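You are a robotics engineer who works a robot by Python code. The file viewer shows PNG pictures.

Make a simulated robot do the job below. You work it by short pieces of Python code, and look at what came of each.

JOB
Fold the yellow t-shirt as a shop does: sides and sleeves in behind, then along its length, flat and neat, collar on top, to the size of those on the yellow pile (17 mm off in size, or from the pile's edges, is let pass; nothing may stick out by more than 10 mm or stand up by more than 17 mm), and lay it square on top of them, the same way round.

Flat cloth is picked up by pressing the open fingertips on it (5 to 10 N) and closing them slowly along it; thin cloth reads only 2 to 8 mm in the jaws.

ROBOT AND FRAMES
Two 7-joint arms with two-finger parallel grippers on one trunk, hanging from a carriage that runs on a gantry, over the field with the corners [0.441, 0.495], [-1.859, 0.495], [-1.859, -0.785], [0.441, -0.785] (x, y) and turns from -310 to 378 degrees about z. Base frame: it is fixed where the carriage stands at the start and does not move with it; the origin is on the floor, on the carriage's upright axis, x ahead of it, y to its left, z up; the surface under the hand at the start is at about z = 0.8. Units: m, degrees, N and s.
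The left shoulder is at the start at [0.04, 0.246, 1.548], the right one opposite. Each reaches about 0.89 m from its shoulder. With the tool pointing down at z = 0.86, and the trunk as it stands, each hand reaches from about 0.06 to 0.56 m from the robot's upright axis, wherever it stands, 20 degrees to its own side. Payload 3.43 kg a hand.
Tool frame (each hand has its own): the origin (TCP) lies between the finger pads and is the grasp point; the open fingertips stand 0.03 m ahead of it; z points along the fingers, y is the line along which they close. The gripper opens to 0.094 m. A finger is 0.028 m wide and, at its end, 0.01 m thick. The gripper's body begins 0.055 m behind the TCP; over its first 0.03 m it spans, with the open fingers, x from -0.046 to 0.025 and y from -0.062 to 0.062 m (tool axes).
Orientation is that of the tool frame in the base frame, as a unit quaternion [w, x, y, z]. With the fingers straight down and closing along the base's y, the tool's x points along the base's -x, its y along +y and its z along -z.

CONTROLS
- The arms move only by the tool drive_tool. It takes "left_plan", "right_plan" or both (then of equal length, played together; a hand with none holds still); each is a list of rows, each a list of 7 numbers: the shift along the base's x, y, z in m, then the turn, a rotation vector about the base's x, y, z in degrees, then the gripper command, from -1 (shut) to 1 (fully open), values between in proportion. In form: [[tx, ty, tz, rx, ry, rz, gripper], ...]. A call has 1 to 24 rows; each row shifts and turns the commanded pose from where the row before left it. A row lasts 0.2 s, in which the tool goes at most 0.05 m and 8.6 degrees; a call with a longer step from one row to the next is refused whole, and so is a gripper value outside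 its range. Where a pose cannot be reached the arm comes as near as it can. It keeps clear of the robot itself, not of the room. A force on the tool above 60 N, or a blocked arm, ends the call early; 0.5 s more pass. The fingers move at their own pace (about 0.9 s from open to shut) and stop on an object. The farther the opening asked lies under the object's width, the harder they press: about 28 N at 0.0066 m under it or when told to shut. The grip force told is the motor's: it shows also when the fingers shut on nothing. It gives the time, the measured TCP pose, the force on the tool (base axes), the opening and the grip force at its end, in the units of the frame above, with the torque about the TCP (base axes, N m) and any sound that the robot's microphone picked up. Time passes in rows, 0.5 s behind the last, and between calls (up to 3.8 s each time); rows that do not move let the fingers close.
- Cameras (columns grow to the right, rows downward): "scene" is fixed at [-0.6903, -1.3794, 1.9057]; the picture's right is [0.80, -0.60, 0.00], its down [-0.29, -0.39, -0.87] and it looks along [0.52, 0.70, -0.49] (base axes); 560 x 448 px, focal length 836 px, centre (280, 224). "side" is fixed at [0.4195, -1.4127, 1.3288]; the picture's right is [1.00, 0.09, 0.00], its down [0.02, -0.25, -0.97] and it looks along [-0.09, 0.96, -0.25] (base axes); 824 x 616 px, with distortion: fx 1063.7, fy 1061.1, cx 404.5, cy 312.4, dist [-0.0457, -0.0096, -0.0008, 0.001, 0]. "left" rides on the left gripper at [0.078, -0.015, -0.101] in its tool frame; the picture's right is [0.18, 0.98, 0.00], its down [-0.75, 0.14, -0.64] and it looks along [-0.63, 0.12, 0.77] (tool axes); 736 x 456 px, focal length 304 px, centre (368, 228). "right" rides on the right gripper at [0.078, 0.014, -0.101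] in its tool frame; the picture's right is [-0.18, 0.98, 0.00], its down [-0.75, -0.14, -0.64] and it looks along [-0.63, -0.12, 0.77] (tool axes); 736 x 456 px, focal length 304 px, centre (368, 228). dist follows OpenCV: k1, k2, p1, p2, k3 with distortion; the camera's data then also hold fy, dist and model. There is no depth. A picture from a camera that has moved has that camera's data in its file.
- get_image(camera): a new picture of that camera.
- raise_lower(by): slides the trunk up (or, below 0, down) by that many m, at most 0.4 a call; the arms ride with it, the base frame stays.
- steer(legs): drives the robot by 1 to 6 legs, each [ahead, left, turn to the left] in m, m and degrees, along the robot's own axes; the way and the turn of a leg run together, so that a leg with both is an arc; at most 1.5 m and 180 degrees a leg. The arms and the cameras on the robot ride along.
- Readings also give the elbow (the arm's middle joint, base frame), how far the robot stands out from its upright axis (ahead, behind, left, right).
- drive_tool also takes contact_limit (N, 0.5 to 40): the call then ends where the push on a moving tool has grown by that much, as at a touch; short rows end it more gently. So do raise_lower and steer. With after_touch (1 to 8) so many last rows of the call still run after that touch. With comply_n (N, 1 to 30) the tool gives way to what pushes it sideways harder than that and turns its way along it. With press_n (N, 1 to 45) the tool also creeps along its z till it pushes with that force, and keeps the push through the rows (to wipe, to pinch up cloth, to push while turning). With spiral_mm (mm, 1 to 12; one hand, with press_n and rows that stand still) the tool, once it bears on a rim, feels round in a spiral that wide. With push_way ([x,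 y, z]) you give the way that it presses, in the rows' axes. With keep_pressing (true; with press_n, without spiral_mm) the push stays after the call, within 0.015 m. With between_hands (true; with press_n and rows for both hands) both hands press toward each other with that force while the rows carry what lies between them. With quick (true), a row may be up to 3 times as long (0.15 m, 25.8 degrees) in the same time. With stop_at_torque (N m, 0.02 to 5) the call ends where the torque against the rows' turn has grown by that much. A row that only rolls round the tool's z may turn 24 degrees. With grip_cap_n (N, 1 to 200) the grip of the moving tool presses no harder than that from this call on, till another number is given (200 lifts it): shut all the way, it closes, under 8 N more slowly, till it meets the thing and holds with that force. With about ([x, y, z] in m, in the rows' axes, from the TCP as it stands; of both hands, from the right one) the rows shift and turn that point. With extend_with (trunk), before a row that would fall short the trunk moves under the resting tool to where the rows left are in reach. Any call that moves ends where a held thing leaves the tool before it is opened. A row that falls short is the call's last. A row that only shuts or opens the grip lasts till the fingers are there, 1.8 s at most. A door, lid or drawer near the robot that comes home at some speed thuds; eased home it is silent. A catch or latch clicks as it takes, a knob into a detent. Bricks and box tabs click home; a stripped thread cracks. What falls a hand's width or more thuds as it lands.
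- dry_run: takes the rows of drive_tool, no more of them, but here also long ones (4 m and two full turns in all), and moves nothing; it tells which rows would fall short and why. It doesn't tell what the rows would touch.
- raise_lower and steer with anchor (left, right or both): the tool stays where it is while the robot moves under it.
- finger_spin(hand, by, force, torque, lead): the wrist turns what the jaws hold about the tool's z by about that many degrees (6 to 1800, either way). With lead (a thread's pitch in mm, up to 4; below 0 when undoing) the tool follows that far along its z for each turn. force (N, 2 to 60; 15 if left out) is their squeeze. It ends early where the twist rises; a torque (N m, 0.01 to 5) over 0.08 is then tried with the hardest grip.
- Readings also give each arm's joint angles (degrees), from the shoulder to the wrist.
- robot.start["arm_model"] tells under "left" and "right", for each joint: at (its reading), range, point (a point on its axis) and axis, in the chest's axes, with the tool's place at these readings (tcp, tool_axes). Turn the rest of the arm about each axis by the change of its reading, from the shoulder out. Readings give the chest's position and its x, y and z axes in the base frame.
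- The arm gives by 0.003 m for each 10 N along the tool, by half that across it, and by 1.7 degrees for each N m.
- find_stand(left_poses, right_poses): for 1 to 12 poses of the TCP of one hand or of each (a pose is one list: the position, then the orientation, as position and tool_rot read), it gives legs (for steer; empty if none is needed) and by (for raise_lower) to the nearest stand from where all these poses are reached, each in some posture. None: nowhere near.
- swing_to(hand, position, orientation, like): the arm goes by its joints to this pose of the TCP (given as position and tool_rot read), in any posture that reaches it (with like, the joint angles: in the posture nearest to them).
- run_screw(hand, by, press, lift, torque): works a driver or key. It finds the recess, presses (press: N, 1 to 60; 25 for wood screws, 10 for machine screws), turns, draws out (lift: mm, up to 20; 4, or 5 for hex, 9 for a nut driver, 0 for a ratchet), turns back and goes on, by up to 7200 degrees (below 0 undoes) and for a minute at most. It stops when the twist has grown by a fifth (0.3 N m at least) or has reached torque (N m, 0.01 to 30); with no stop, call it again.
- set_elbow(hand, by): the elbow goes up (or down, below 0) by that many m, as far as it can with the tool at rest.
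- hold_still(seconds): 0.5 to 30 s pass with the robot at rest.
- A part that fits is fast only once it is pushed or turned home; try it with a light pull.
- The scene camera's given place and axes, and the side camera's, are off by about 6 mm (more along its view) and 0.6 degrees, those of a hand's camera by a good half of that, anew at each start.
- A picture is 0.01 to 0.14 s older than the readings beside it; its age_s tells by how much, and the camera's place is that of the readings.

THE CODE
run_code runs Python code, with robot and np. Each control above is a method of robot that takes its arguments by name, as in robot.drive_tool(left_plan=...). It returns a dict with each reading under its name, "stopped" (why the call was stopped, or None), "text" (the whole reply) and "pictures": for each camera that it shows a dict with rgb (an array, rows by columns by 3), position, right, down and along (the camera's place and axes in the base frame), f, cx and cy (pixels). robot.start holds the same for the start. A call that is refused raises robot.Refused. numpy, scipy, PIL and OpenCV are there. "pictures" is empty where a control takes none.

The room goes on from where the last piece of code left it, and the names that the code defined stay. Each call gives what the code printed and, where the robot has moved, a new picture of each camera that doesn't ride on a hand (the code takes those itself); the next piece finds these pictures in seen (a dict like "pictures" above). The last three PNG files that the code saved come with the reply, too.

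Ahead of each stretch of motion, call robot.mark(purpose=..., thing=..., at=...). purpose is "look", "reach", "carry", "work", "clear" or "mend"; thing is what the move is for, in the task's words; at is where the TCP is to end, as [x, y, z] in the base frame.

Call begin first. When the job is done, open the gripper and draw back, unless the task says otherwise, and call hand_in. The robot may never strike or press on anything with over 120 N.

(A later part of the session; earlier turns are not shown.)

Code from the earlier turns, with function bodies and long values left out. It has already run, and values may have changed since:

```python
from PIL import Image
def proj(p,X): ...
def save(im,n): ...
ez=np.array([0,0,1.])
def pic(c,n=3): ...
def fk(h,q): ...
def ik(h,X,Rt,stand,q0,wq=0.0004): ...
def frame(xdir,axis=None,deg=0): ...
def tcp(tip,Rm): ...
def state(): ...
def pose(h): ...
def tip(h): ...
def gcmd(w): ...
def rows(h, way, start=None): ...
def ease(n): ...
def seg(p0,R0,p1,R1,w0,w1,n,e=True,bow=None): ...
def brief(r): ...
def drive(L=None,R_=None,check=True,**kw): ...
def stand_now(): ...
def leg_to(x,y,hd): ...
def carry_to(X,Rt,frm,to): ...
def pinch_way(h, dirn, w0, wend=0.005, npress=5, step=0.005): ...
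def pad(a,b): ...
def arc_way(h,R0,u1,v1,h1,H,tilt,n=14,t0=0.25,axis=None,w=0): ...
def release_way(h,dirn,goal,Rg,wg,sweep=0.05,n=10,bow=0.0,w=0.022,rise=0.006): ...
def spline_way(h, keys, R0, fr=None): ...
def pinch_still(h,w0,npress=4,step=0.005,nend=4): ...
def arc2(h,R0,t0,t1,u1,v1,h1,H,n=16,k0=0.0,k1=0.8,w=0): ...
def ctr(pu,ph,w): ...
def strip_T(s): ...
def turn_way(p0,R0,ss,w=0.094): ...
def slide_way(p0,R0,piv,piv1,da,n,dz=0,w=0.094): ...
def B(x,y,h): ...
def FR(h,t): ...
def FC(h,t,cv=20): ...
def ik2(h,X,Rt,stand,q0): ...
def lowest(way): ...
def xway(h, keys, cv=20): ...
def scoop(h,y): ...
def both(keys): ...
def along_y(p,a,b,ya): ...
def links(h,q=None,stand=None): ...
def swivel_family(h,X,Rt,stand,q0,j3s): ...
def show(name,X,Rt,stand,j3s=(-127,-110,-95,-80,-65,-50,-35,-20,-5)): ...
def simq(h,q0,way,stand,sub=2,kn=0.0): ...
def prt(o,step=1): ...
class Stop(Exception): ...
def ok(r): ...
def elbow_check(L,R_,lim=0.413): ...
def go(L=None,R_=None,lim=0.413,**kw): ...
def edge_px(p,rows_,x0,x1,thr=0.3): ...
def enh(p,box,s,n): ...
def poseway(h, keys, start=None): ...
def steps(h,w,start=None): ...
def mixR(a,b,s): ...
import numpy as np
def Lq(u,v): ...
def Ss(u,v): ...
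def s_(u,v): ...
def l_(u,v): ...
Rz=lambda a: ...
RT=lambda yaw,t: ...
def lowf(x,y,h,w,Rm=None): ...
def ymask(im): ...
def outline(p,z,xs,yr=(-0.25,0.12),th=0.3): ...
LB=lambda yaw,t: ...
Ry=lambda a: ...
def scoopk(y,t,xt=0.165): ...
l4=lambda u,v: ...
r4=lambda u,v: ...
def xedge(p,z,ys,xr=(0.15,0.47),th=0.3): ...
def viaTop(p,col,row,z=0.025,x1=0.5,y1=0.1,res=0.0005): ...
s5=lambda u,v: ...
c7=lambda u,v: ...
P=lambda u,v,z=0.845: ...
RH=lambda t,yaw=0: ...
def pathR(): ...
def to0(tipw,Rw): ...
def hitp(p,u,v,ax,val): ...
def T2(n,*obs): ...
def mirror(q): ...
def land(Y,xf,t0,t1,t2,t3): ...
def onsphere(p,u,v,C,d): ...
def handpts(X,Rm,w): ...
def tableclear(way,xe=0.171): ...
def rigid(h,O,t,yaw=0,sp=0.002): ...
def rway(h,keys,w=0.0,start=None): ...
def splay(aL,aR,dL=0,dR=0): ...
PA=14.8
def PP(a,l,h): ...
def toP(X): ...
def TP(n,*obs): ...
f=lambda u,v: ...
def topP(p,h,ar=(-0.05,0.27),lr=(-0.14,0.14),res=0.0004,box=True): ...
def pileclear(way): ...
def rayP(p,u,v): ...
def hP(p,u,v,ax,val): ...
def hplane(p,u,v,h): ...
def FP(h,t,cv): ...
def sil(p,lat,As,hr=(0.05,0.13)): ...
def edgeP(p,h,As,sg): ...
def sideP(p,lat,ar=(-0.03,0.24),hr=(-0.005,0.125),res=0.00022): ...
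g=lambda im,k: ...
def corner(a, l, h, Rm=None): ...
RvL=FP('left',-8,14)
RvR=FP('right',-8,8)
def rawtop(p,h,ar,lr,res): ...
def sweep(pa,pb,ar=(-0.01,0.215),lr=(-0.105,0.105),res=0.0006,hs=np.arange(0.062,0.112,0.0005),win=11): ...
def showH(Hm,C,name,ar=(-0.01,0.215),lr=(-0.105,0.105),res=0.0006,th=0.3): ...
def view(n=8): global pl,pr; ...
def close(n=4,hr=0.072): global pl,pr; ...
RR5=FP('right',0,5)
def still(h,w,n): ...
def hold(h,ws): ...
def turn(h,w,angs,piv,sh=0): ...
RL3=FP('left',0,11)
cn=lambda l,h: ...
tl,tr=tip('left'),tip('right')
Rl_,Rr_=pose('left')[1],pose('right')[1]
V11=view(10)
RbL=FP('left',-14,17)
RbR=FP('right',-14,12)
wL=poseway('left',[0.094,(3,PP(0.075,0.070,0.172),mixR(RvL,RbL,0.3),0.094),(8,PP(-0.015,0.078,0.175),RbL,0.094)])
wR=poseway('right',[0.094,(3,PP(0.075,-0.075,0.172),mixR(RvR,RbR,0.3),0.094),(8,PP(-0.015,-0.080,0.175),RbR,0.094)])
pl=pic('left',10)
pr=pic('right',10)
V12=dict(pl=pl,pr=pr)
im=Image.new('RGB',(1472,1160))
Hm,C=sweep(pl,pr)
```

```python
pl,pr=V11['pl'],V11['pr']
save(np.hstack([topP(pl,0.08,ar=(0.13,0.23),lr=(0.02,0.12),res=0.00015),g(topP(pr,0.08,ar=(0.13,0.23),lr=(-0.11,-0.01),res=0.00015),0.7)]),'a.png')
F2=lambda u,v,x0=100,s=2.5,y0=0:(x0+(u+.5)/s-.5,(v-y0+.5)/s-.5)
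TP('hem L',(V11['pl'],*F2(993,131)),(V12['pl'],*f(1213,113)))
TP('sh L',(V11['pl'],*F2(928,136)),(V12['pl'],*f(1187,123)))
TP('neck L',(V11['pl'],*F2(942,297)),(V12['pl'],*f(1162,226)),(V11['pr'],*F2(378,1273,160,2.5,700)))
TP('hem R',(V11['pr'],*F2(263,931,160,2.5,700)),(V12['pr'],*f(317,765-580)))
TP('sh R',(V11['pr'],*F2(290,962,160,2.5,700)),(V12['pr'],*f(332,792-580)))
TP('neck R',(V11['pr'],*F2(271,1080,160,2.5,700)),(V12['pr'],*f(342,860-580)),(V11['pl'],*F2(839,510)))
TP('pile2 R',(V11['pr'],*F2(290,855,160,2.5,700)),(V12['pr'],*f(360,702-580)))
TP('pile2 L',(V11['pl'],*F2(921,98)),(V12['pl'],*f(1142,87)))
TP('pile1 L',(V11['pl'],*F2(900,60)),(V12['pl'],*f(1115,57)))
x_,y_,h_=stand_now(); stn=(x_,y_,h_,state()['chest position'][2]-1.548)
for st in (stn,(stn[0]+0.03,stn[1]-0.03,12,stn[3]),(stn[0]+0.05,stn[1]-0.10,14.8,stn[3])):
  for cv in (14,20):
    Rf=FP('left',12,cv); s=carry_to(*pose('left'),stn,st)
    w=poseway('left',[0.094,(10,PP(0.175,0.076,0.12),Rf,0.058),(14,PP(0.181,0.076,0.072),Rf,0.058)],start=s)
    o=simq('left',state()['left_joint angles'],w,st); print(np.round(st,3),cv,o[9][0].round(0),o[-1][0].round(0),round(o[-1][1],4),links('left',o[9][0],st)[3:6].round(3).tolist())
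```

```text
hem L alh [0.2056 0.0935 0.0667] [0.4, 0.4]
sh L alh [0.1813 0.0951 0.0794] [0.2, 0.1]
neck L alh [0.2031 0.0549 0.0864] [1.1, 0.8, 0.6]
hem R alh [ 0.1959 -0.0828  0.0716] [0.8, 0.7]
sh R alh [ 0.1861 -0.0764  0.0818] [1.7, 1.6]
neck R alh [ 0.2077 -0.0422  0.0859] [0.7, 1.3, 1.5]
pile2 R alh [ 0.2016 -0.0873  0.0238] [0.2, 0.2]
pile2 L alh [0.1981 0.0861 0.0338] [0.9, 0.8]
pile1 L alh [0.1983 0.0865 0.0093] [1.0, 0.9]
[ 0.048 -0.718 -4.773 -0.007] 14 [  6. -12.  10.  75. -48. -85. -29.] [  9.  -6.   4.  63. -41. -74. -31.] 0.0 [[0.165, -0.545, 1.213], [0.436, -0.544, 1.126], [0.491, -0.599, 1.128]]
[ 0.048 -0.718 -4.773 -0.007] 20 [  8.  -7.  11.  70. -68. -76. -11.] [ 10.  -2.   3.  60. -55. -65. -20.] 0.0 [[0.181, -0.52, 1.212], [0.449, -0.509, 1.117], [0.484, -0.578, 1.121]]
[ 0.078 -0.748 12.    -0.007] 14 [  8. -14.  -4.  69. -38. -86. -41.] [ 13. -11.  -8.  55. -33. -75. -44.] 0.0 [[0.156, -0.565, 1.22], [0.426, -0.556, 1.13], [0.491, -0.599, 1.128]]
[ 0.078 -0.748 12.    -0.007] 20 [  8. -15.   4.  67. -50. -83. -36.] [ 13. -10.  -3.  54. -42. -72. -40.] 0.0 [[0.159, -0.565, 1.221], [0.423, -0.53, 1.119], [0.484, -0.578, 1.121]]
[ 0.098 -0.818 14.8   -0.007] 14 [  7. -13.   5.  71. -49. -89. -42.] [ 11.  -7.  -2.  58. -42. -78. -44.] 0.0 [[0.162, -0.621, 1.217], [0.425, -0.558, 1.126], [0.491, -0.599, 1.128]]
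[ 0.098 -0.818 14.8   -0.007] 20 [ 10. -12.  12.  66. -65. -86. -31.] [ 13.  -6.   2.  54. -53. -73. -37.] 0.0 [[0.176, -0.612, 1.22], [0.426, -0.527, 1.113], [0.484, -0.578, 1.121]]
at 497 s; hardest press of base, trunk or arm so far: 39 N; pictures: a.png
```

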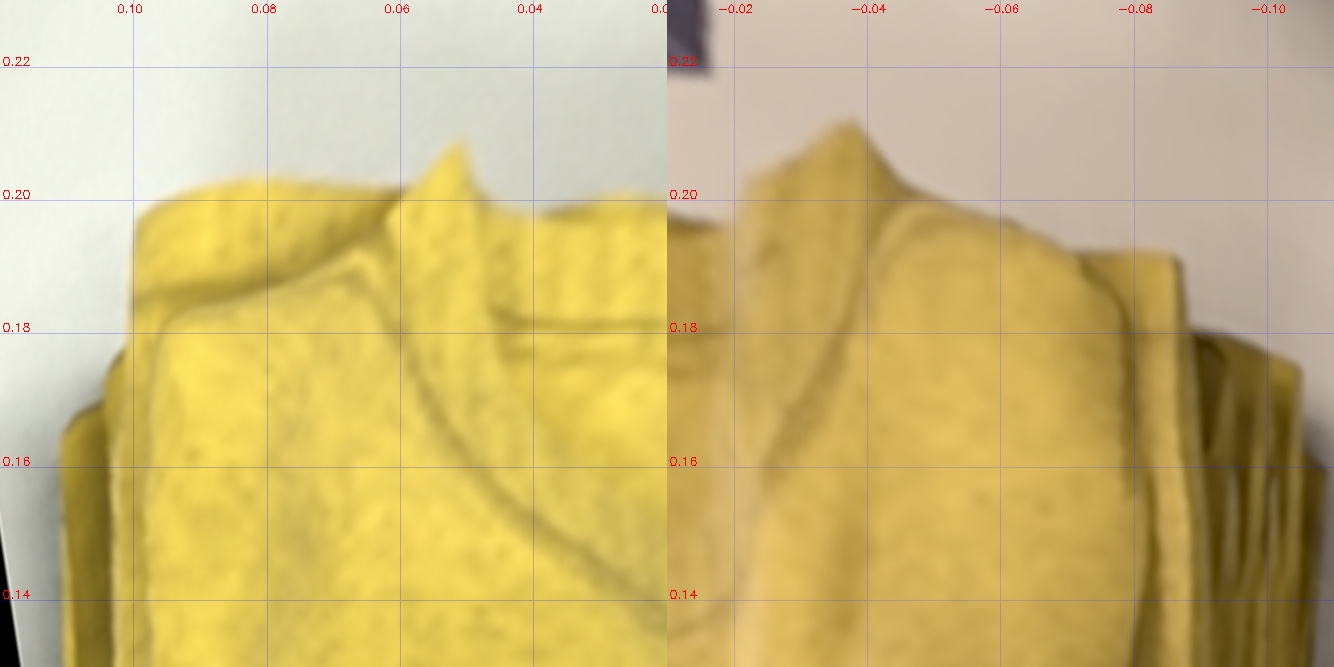

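```python
print(state())
```

```text
{'stopped': None, 'text': "t: 497.3\nleft_position: [0.2687, -0.7017, 1.0022]\nleft_tool_rot: [0.192, 0.614, 0.765, 0.004]\nleft_contact_force: [-2.0, -1.4, -0.5]\nleft_wrist_torque: [0.15, -0.03, -0.04]\nleft_opening: 0.0939\nleft_gripper_force: 0.1\nleft_joint angles: [-1.7, 33.1, -73.5, 116.7, 20.8, -66.9, -16.0]\nleft_elbow: [0.121, -0.317, 1.241]\nright_position: [0.3129, -0.8695, 1.0022]\nright_tool_rot: [-0.16, 0.79, -0.592, -0.009]\nright_contact_force: [1.6, 0.0, 1.0]\nright_wrist_torque: [-0.16, 0.35, 0.4]\nright_opening: 0.0936\nright_gripper_force: 0.1\nright_joint angles: [-8.0, 34.4, -32.5, 114.2, -54.8, -54.2, -12.7]\nright_elbow: [0.038, -1.143, 1.251]\nleft joints allow a turn about the tool's z of: [290.0, -150.0]\nright joints allow a turn about the tool's z of: [150.0, -180.0]\ntrunk travel left (down, up): [-0.774, 0.007]\nrobot x, y, heading: [0.0446, -0.722, -4.9]\nstands out: [0.34, 0.09, 0.48, 0.5]\nchest position: [0.0477, -0.7182, 1.5413]\nchest axes: [[0.9965, -0.0832, 0.0001], [0.0832, 0.9965, -0.0001], [-0.0001, 0.0001, 1.0]]\nhardest press of base, trunk or arm so far: 39 N\nstops so far: 4, the hardest at 80 N", 't': 497.3, 'left_position': [0.2687, -0.7017, 1.0022], 'left_tool_rot': [0.192, 0.614, 0.765, 0.004], 'left_contact_force': [-2.0, -1.4, -0.5], 'left_wrist_torque': [0.15, -0.03, -0.04], 'left_opening': 0.0939, 'left_gripper_force': 0.1, 'left_joint angles': [-1.7, 33.1, -73.5, 116.7, 20.8, -66.9, -16.0], 'left_elbow': [0.121, -0.317, 1.241], 'right_position': [0.3129, -0.8695, 1.0022], 'right_tool_rot': [-0.16, 0.79, -0.592, -0.009], 'right_contact_force': [1.6, 0.0, 1.0], 'right_wrist_torque': [-0.16, 0.35, 0.4], 'right_opening': 0.0936, 'right_gripper_force': 0.1, 'right_joint angles': [-8.0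, 34.4, -32.5, 114.2, -54.8, -54.2, -12.7], 'right_elbow': [0.038, -1.143, 1.251], "left joints allow a turn about the tool's z of": [290.0, -150.0], "right joints allow a turn about the tool's z of": [150.0, -180.0], 'trunk travel left (down, up)': [-0.774, 0.007], 'robot x, y, heading': [0.0446, -0.722, -4.9], 'stands out': [0.34, 0.09, 0.48, 0.5], 'chest position': [0.0477, -0.7182, 1.5413], 'chest axes': [[0.9965, -0.0832, 0.0001], [0.0832, 0.9965, -0.0001], [-0.0001, 0.0001, 1.0]], 'hardest press of base, trunk or arm so far': '39 N', 'stops so far': '4, the hardest at 80 N', 'pictures': {}}
at 497 s; hardest press of base, trunk or arm so far: 39 N; pictures: none, as the robot has not moved
```

```python
ps=pic('scene',8); pd=pic('side',8); pl=pic('left',8); pr=pic('right',8)
c=PP(0.1,0,0.07)
u=proj(ps,c); print(u); u2=proj(pd,c); print(u2)
im=Image.new('RGB',(1400,1300))
im.paste(Image.fromarray(ps['rgb']).crop((int(u[0])-100,int(u[1])-60,int(u[0])+100,int(u[1])+40)).resize((1400,700),Image.BICUBIC),(0,0))
im.paste(Image.fromarray(pd['rgb']).crop((int(u2[0])-280,int(u2[1])-110,int(u2[0])+280,int(u2[1])+130)).resize((1400,600),Image.BICUBIC),(0,700))
im.save('a.png')
im=Image.new('RGB',(1104,1368)); im.paste(Image.fromarray(pl['rgb']).resize((1104,684),Image.BICUBIC),(0,0)); im.paste(Image.fromarray(g(pr['rgb'],0.7)).resize((1104,684),Image.BICUBIC),(0,684)); im.save('b.png')
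save(np.hstack([topP(V12['pl'],0.075,lr=(-0.13,0.13)),g(topP(V12['pr'],0.075,lr=(-0.13,0.13)),0.7)]),'c.png')
```

```text
[556.2812 399.2334]
[466.6324 706.7955]
at 497 s; hardest press of base, trunk or arm so far: 39 N; pictures: a.png, b.png, c.png
```

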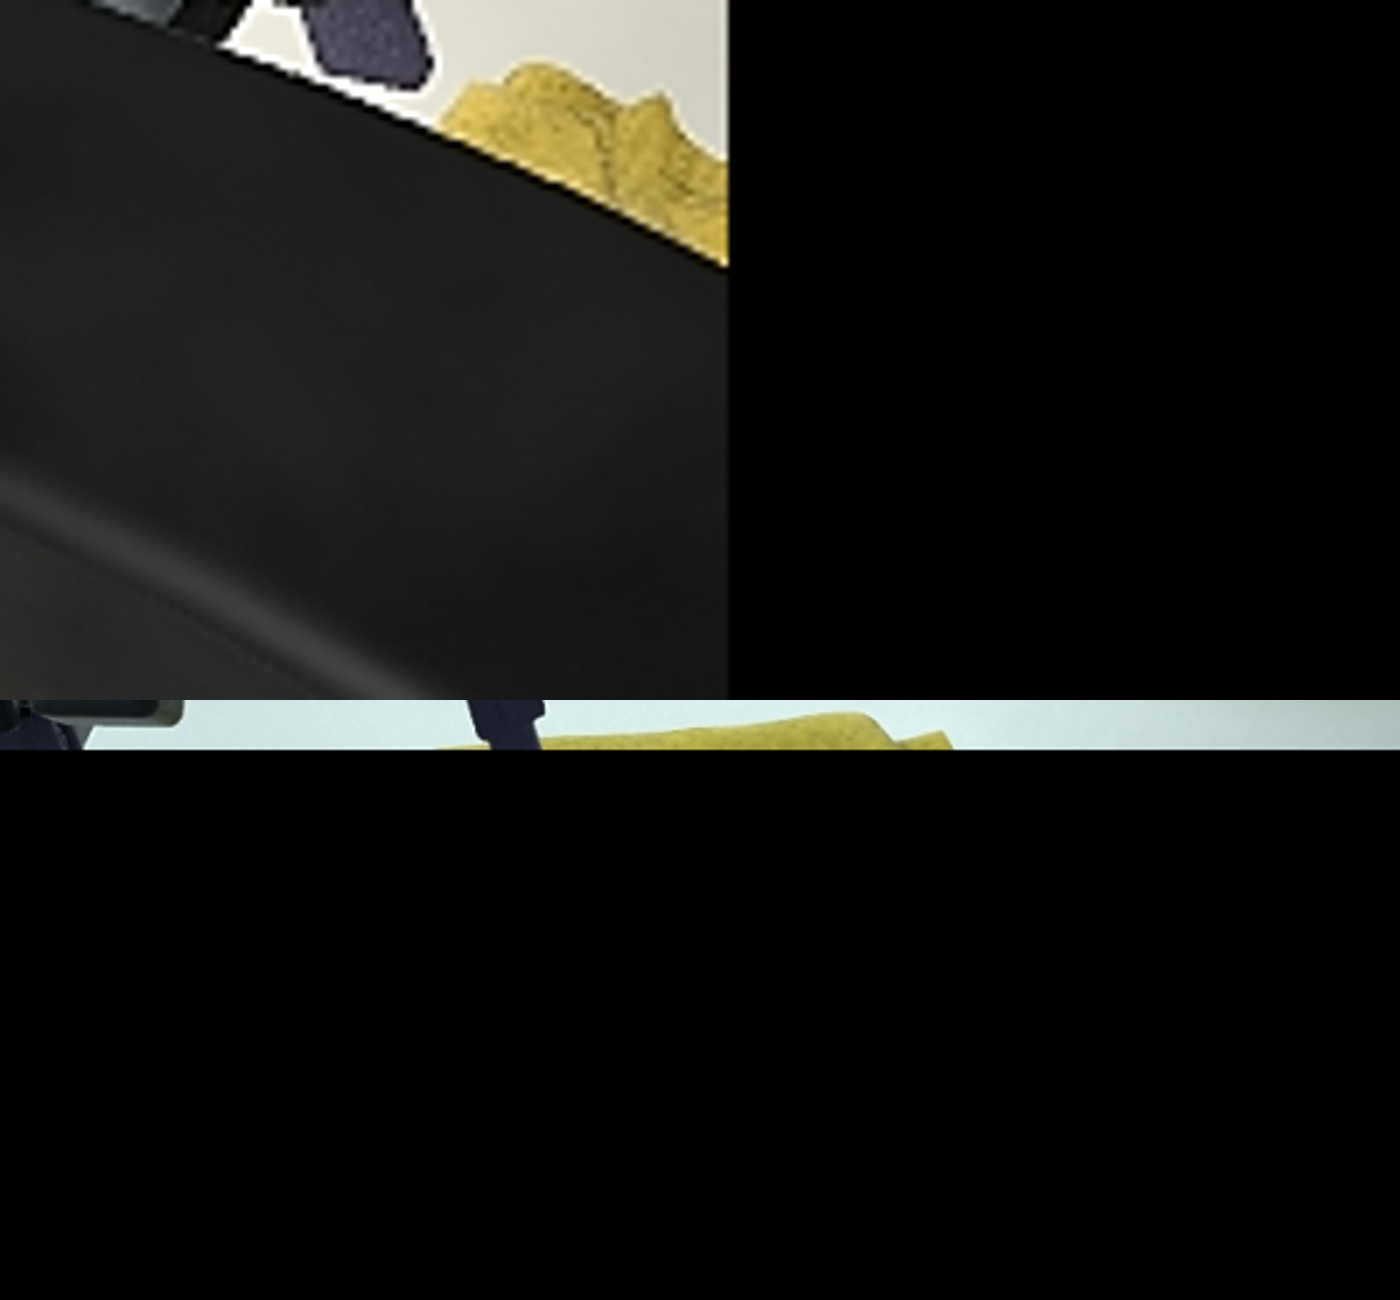

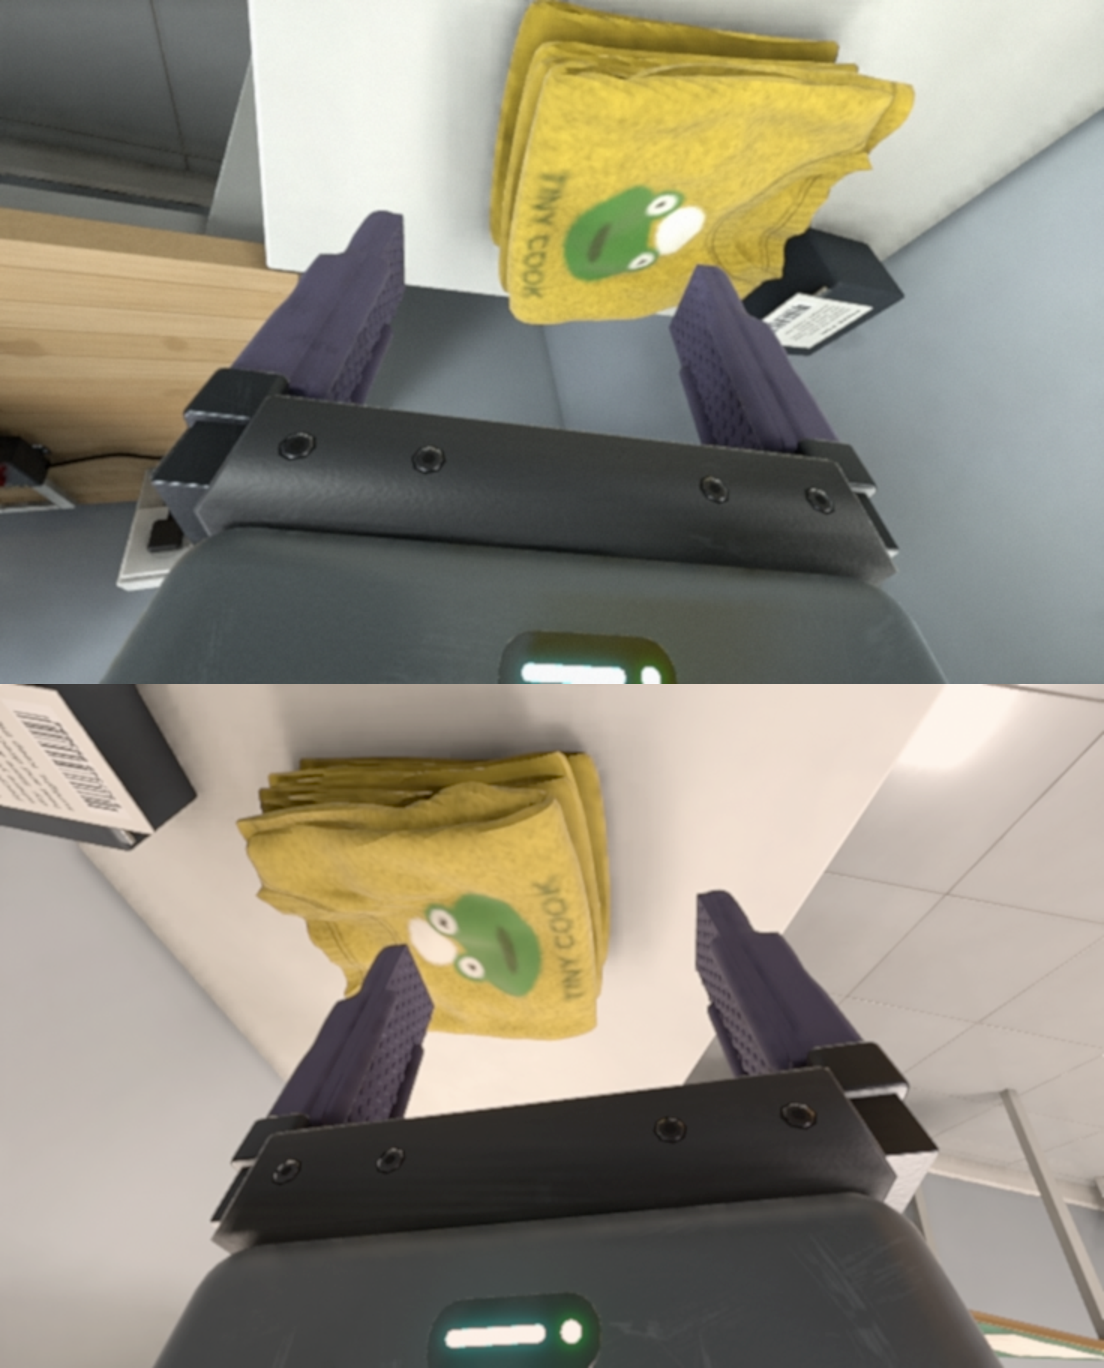

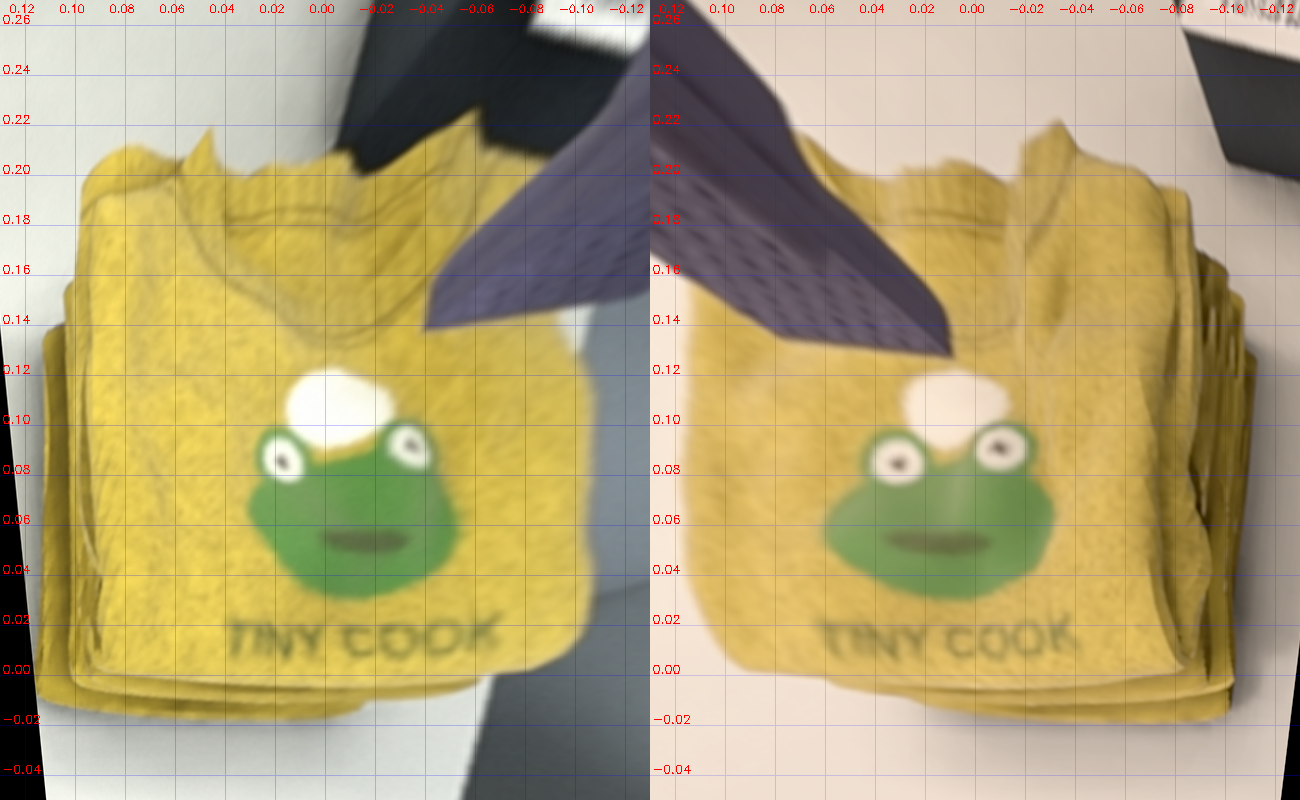

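```python
RLf=FP('left',12,20)
print((Rz(-PA)@RLf).round(3)); print((Rz(-PA)@RR5).round(3))
def tipsP(c,R,w):
    out=[]
    for s in (1,-1):
        pts=np.array([toP(c+R[:,1]*s*(w/2+dy)+R[:,0]*dx) for dy in (0,0.01) for dx in (-0.009,0.009)])
        out.append(pts.round(4))
    return out
for k in tipsP(PP(0.183,0.076,0.072),RLf,0.058): print(k)
for k in tipsP(PP(0.145,-0.062,0.078),RR5,0.03): print(k)
Hm,C=sweep(V12['pl'],V12['pr']); showH(Hm,C,'c.png')
p=V12['pl']; Image.fromarray(p['rgb']).crop((330,0,600,160)).resize((1350,800),Image.BICUBIC).save('a.png')
```

```text
[[-0.071  0.978 -0.195]
 [ 0.94  -0.    -0.342]
 [-0.335 -0.208 -0.919]]
[[ 0.    -1.    -0.   ]
 [-0.996  0.     0.087]
 [-0.087  0.    -0.996]]
[[0.212  0.0675 0.069 ]
 [0.2107 0.0845 0.063 ]
 [0.2218 0.0675 0.0669]
 [0.2205 0.0845 0.0609]]
[[0.1553 0.0675 0.081 ]
 [0.154  0.0845 0.075 ]
 [0.1455 0.0675 0.0831]
 [0.1442 0.0845 0.0771]]
[[ 0.13   -0.053   0.0788]
 [ 0.13   -0.071   0.0772]
 [ 0.12   -0.053   0.0788]
 [ 0.12   -0.071   0.0772]]
[[ 0.16   -0.053   0.0788]
 [ 0.16   -0.071   0.0772]
 [ 0.17   -0.053   0.0788]
 [ 0.17   -0.071   0.0772]]
at 497 s; hardest press of base, trunk or arm so far: 39 N; pictures: c.png, a.png
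```

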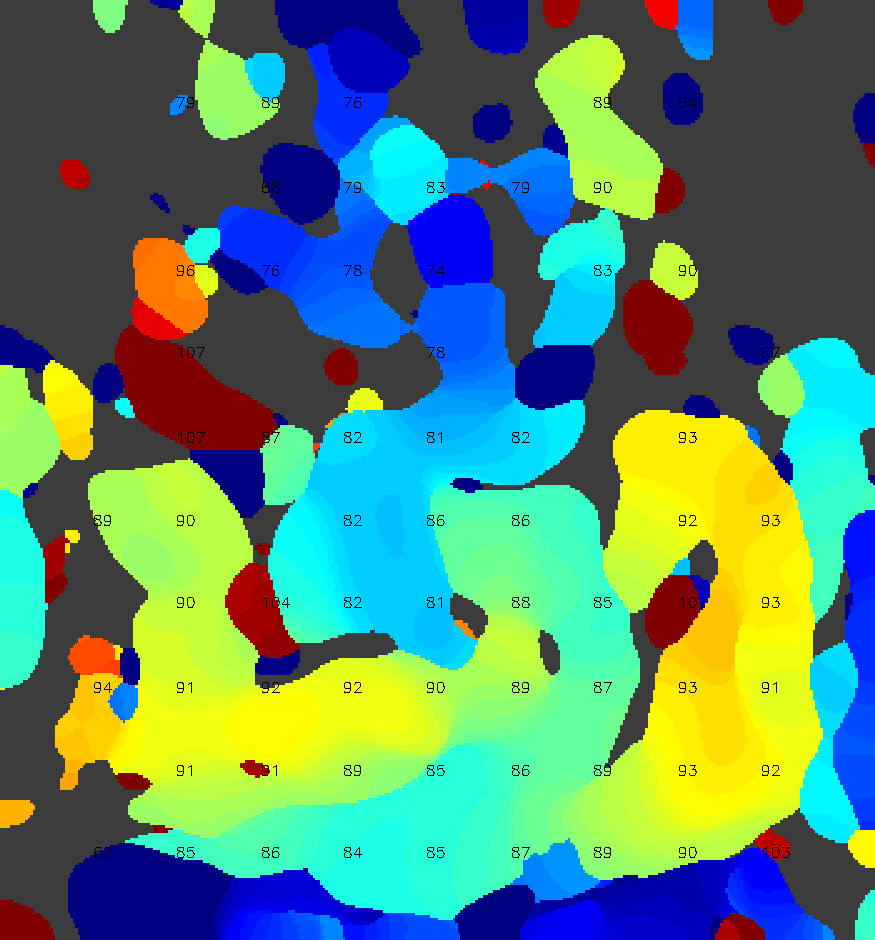

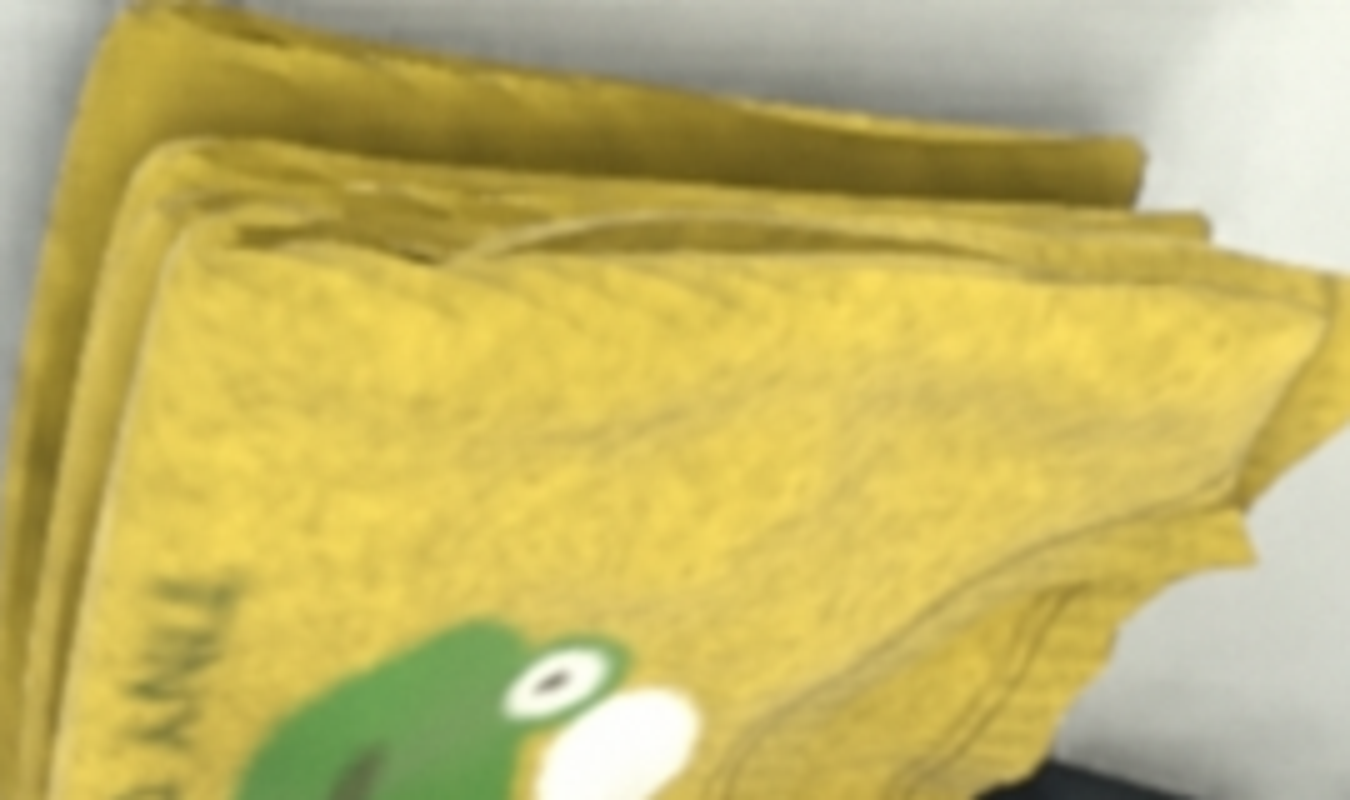

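```python
x,y,hd=stand_now(); stn=(x,y,hd,state()['chest position'][2]-1.548); st=state()
for t,cv in ((0,20),(6,20),(12,20),(6,26),(12,26),(0,28),(18,20),(18,14)):
    Rm=FP('left',t,cv)
    w=poseway('left',[0.094,(6,PP(0.11,0.068,0.125),Rm,0.014),(9,PP(0.150,0.068,0.098),Rm,0.014),(12,PP(0.150,0.068,0.082),Rm,0.014),(16,PP(0.168,0.063,0.082),Rm,0.014),(19,PP(0.16,0.063,0.11),Rm,0.014)])
    o=simq('left',st['left_joint angles'],w,stn)
    print(t,cv,'j2min',round(min(q[1] for q,e,E in o),1),'Ex',round(max(E[0] for q,e,E in o),3),'err',round(max(e for q,e,E in o),4),o[15][0].round(0))
Rm=RR5
w=poseway('right',[0.094,(6,PP(0.11,-0.062,0.125),Rm,0.03),(9,PP(0.145,-0.06,0.098),Rm,0.03),(12,PP(0.145,-0.06,0.079),Rm,0.03),(16,PP(0.157,-0.065,0.079),Rm,0.03),(19,PP(0.15,-0.065,0.11),Rm,0.03)])
prt(simq('right',st['right_joint angles'],w,stn),3)
print((Rz(-PA)@RvL).round(3)); print((Rz(-PA)@RvR).round(3))
```

```text
0 20 j2min 8.0 Ex 0.16 err 0.0 [  3.   9. -20.  76. -45. -54.  -9.]
6 20 j2min 0.7 Ex 0.173 err 0.0 [  6.   3. -10.  70. -53. -59. -10.]
12 20 j2min -8.6 Ex 0.189 err 0.0 [  9.  -2.   0.  63. -57. -65. -14.]
6 26 j2min 11.9 Ex 0.189 err 0.0 [  8.  12. -21.  69. -55. -43.   1.]
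12 26 j2min 8.7 Ex 0.21 err 0.0 [ 12.   9. -15.  62. -63. -45.   2.]
0 28 j2min 17.6 Ex 0.179 err 0.0 [  6.  18. -29.  75. -46. -37.   2.]
18 20 j2min -19.5 Ex 0.202 err 0.0 [ 12.  -9.  13.  58. -54. -75. -25.]
18 14 j2min -19.0 Ex 0.191 err 0.0 [ 10. -12.  10.  62. -37. -82. -39.]
    [ -2.  29. -33. 108. -62. -57.  -9.] 0.0 [ 0.068 -1.117  1.236]
    [ 11.  16. -34.  88. -72. -63.  -4.] 0.0 [ 0.15  -1.05   1.222]
    [ 21.   9. -38.  68. -67. -64. -10.] 0.0 [ 0.209 -1.01   1.235]
    [ 25.   7. -42.  59. -58. -59. -17.] 0.0 [ 0.229 -1.001  1.244]
    [ 26.   7. -44.  56. -55. -57. -19.] 0.0 [ 0.232 -0.998  1.245]
    [ 27.   6. -44.  53. -55. -56. -21.] 0.0 [ 0.241 -0.994  1.25 ]
    [ 25.   7. -39.  61. -64. -61. -14.] 0.0 [ 0.231 -1.002  1.245]
    [ 25.   7. -39.  61. -64. -61. -14.] 0.0 [ 0.231 -1.002  1.245]
[[ 0.034  0.99   0.135]
 [ 0.97  -0.    -0.242]
 [-0.24   0.139 -0.961]]
[[ 0.019 -0.99   0.138]
 [-0.99   0.     0.139]
 [-0.138 -0.139 -0.981]]
at 497 s; hardest press of base, trunk or arm so far: 39 N; pictures: none, as the robot has not moved
```

```python
RLf=FP('left',0,15)
wl,wr=0.016,0.022
L=poseway('left',[0.094,(5,PP(0.095,0.070,0.135),RLf,wl),(8,PP(0.146,0.068,0.104),RLf,wl),(10,PP(0.148,0.068,0.093),RLf,wl),(14,PP(0.148,0.068,0.0815),RLf,wl)])
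R_=poseway('right',[0.094,(5,PP(0.095,-0.066,0.135),RR5,wr),(8,PP(0.144,-0.060,0.104),RR5,wr),(10,PP(0.146,-0.060,0.093),RR5,wr),(14,PP(0.146,-0.060,0.079),RR5,wr)])
L+= [L[-1]]*2; R_+=[R_[-1]]*2
print(pileclear(L),pileclear(R_))
robot.mark(purpose='reach',thing="yellow t-shirt's top half at the shoulders",at=[float(v) for v in L[-1][0]])
go(L,R_)
print(toP(tip('left')).round(4),toP(tip('right')).round(4))
close(6); C0=dict(pl=pl,pr=pr)
```

```text
[0.097 0.094 0.088 0.081 0.073 0.063 0.052 0.042 0.036 0.031 0.028 0.024 0.022 0.02  0.02  0.02 ] [0.098 0.095 0.09  0.083 0.076 0.065 0.054 0.045 0.039 0.034 0.03  0.026 0.022 0.02  0.02  0.02 ]
  sim left elbow x max 0.126 j2 min 1.0 err 0.0 end [ -2.   3. -15.  80. -35. -64. -21.]
  sim right elbow x max 0.234 j2 min 6.9 err 0.0 end [ 26.   7. -45.  56. -56. -56. -18.]
t 500.6 stopped None
  left tip uvh [-0.0581 -0.366   0.0811] tcp [0.4358, -0.6689, 0.9091] F [-0.9, 1.9, 1.7] open 0.0156 grip 0.0 q [-1.5, 3.7, -16.3, 79.7, -36.4, -63.8, -19.2]
  right tip uvh [-0.0442 -0.4932  0.079 ] tcp [0.4689, -0.8031, 0.9079] F [0.8, 0.5, 0.0] open 0.0216 grip 0.1 q [26.2, 7.0, -45.4, 56.5, -55.6, -56.0, -17.5]
  stand [0.0445, -0.722, -4.9] [0.0477, -0.7182, 1.5414]
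  > left joints allow a turn about the tool's z of: [260.0, -70.0]
  > right joints allow a turn about the tool's z of: [170.0, -230.0]
  > hardest press of base, trunk or arm so far: 39 N
  > stops so far: 4, the hardest at 80 N
  elbows [0.13, -0.465, 1.202] [0.234, -1.0, 1.247]
[0.1481 0.0681 0.0811] [ 0.1458 -0.0599  0.079 ]
[0.134 0.178 0.187] [ 0.13  -0.15   0.204]
at 501 s; hardest press of base, trunk or arm so far: 39 N; pictures: scene, side, a.png, b.png, c.png
```

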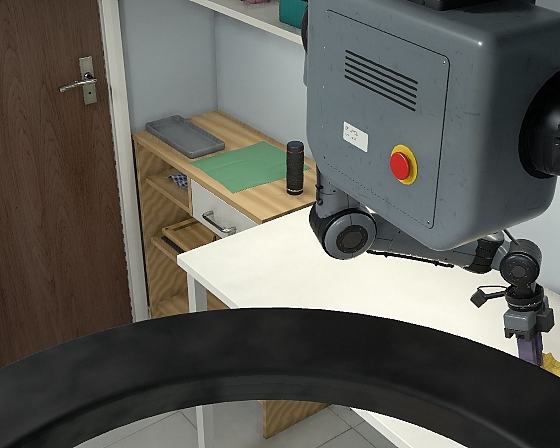

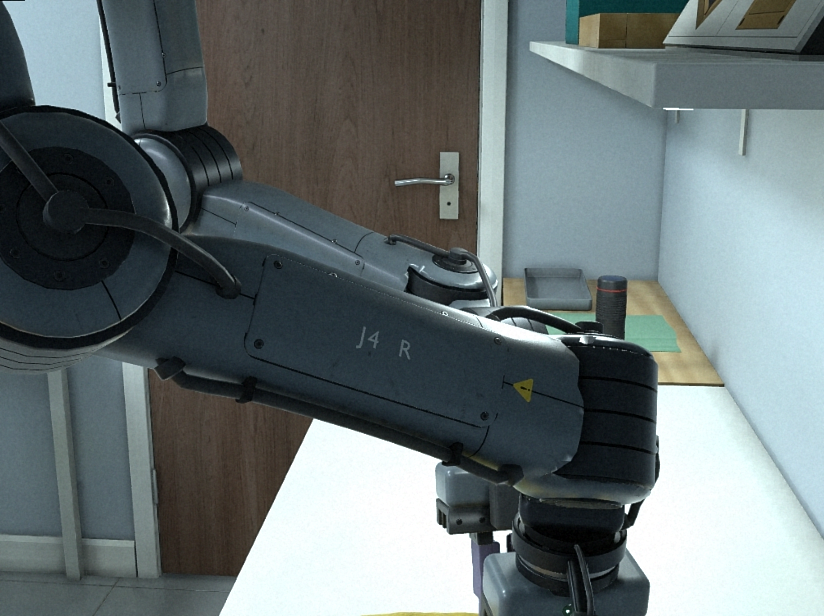

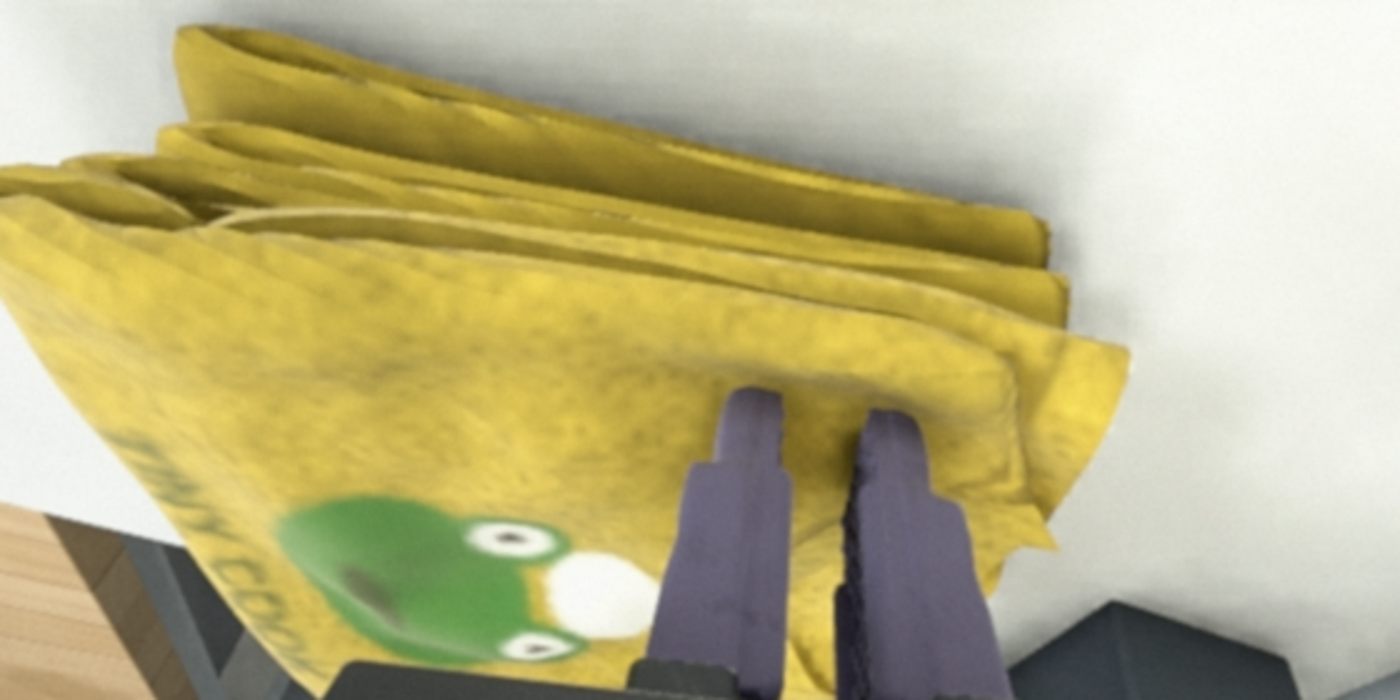

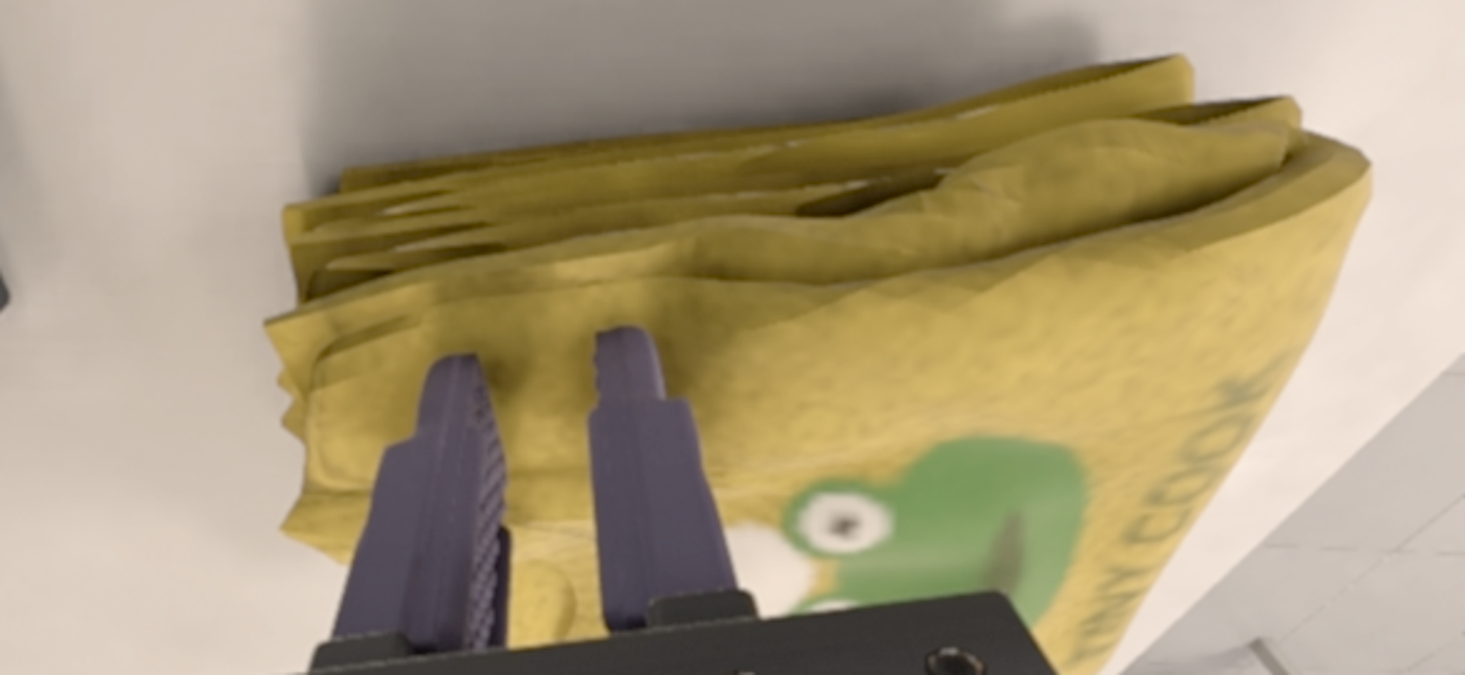

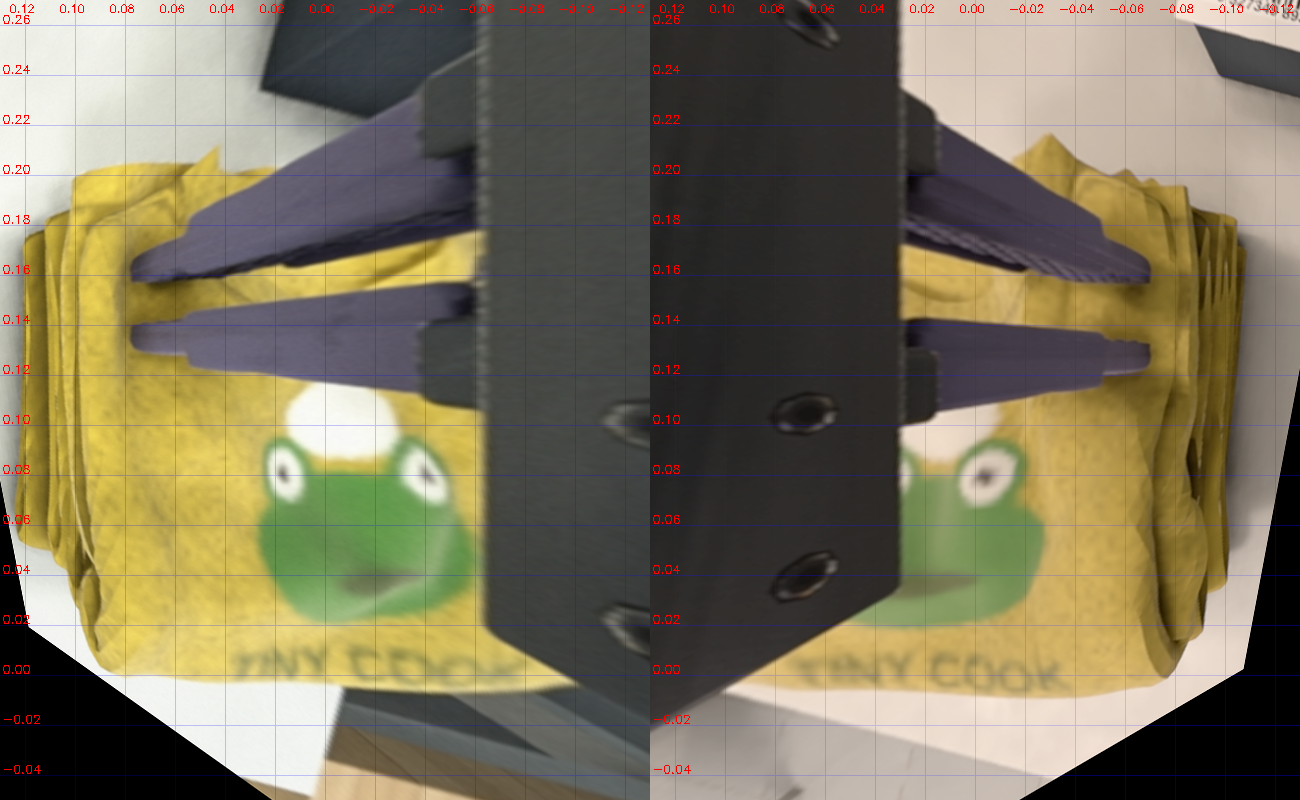

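```python
L=poseway('left',[wl,(5,PP(0.157,0.066,0.0812),RLf,wl)])
R_=poseway('right',[wr,(5,PP(0.152,-0.062,0.0785),RR5,wr)])
robot.mark(purpose='work',thing="yellow t-shirt: stroke the top half forward over the hem",at=[float(v) for v in tcp(PP(0.166,0.064,0.0812),RLf)])
go(L,R_)
print(toP(tip('left')).round(4),toP(tip('right')).round(4))
close(6); C1=dict(pl=pl,pr=pr)
def cmpP(A,B,n='c.png'):
    save(np.vstack([np.hstack([topP(K['pl'],0.07,ar=(-0.02,0.24),lr=(0.0,0.13),res=0.0003) for K in (A,B)]+[g(topP(K['pr'],0.07,ar=(-0.02,0.24),lr=(-0.12,-0.01),res=0.0003),0.7) for K in (A,B)])]),n)
cmpP(C0,C1)
```

```text
sim left elbow x max 0.138 j2 min 3.5 err 0.0 end [ -0.   3. -16.  78. -37. -64. -19.]
  sim right elbow x max 0.24 j2 min 6.4 err 0.0 end [ 27.   6. -45.  55. -55. -55. -18.]
t 502.0 stopped None
  left tip uvh [-0.0495 -0.3677  0.0811] tcp [0.4446, -0.6694, 0.9091] F [-1.9, 0.0, 0.3] open 0.0156 grip 0.0 q [-0.1, 3.4, -15.9, 78.2, -36.7, -63.8, -19.4]
  right tip uvh [-0.0379 -0.4948  0.0783] tcp [0.4754, -0.8038, 0.9072] F [-1.9, 1.8, -1.0] open 0.0216 grip 0.1 q [27.2, 6.4, -45.4, 54.6, -55.1, -55.4, -18.4]
  stand [0.0445, -0.722, -4.9] [0.0476, -0.7182, 1.5414]
  > left joints allow a turn about the tool's z of: [260.0, -70.0]
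  > right joints allow a turn about the tool's z of: [160.0, -230.0]
  > hardest press of base, trunk or arm so far: 39 N
  > stops so far: 4, the hardest at 80 N
  elbows [0.138, -0.467, 1.203] [0.24, -0.997, 1.25]
[0.1564 0.0653 0.0811] [ 0.1519 -0.0622  0.0783]
[0.142 0.175 0.187] [ 0.136 -0.152  0.203]
at 502 s; hardest press of base, trunk or arm so far: 39 N; pictures: scene, side, a.png, b.png, c.png
```

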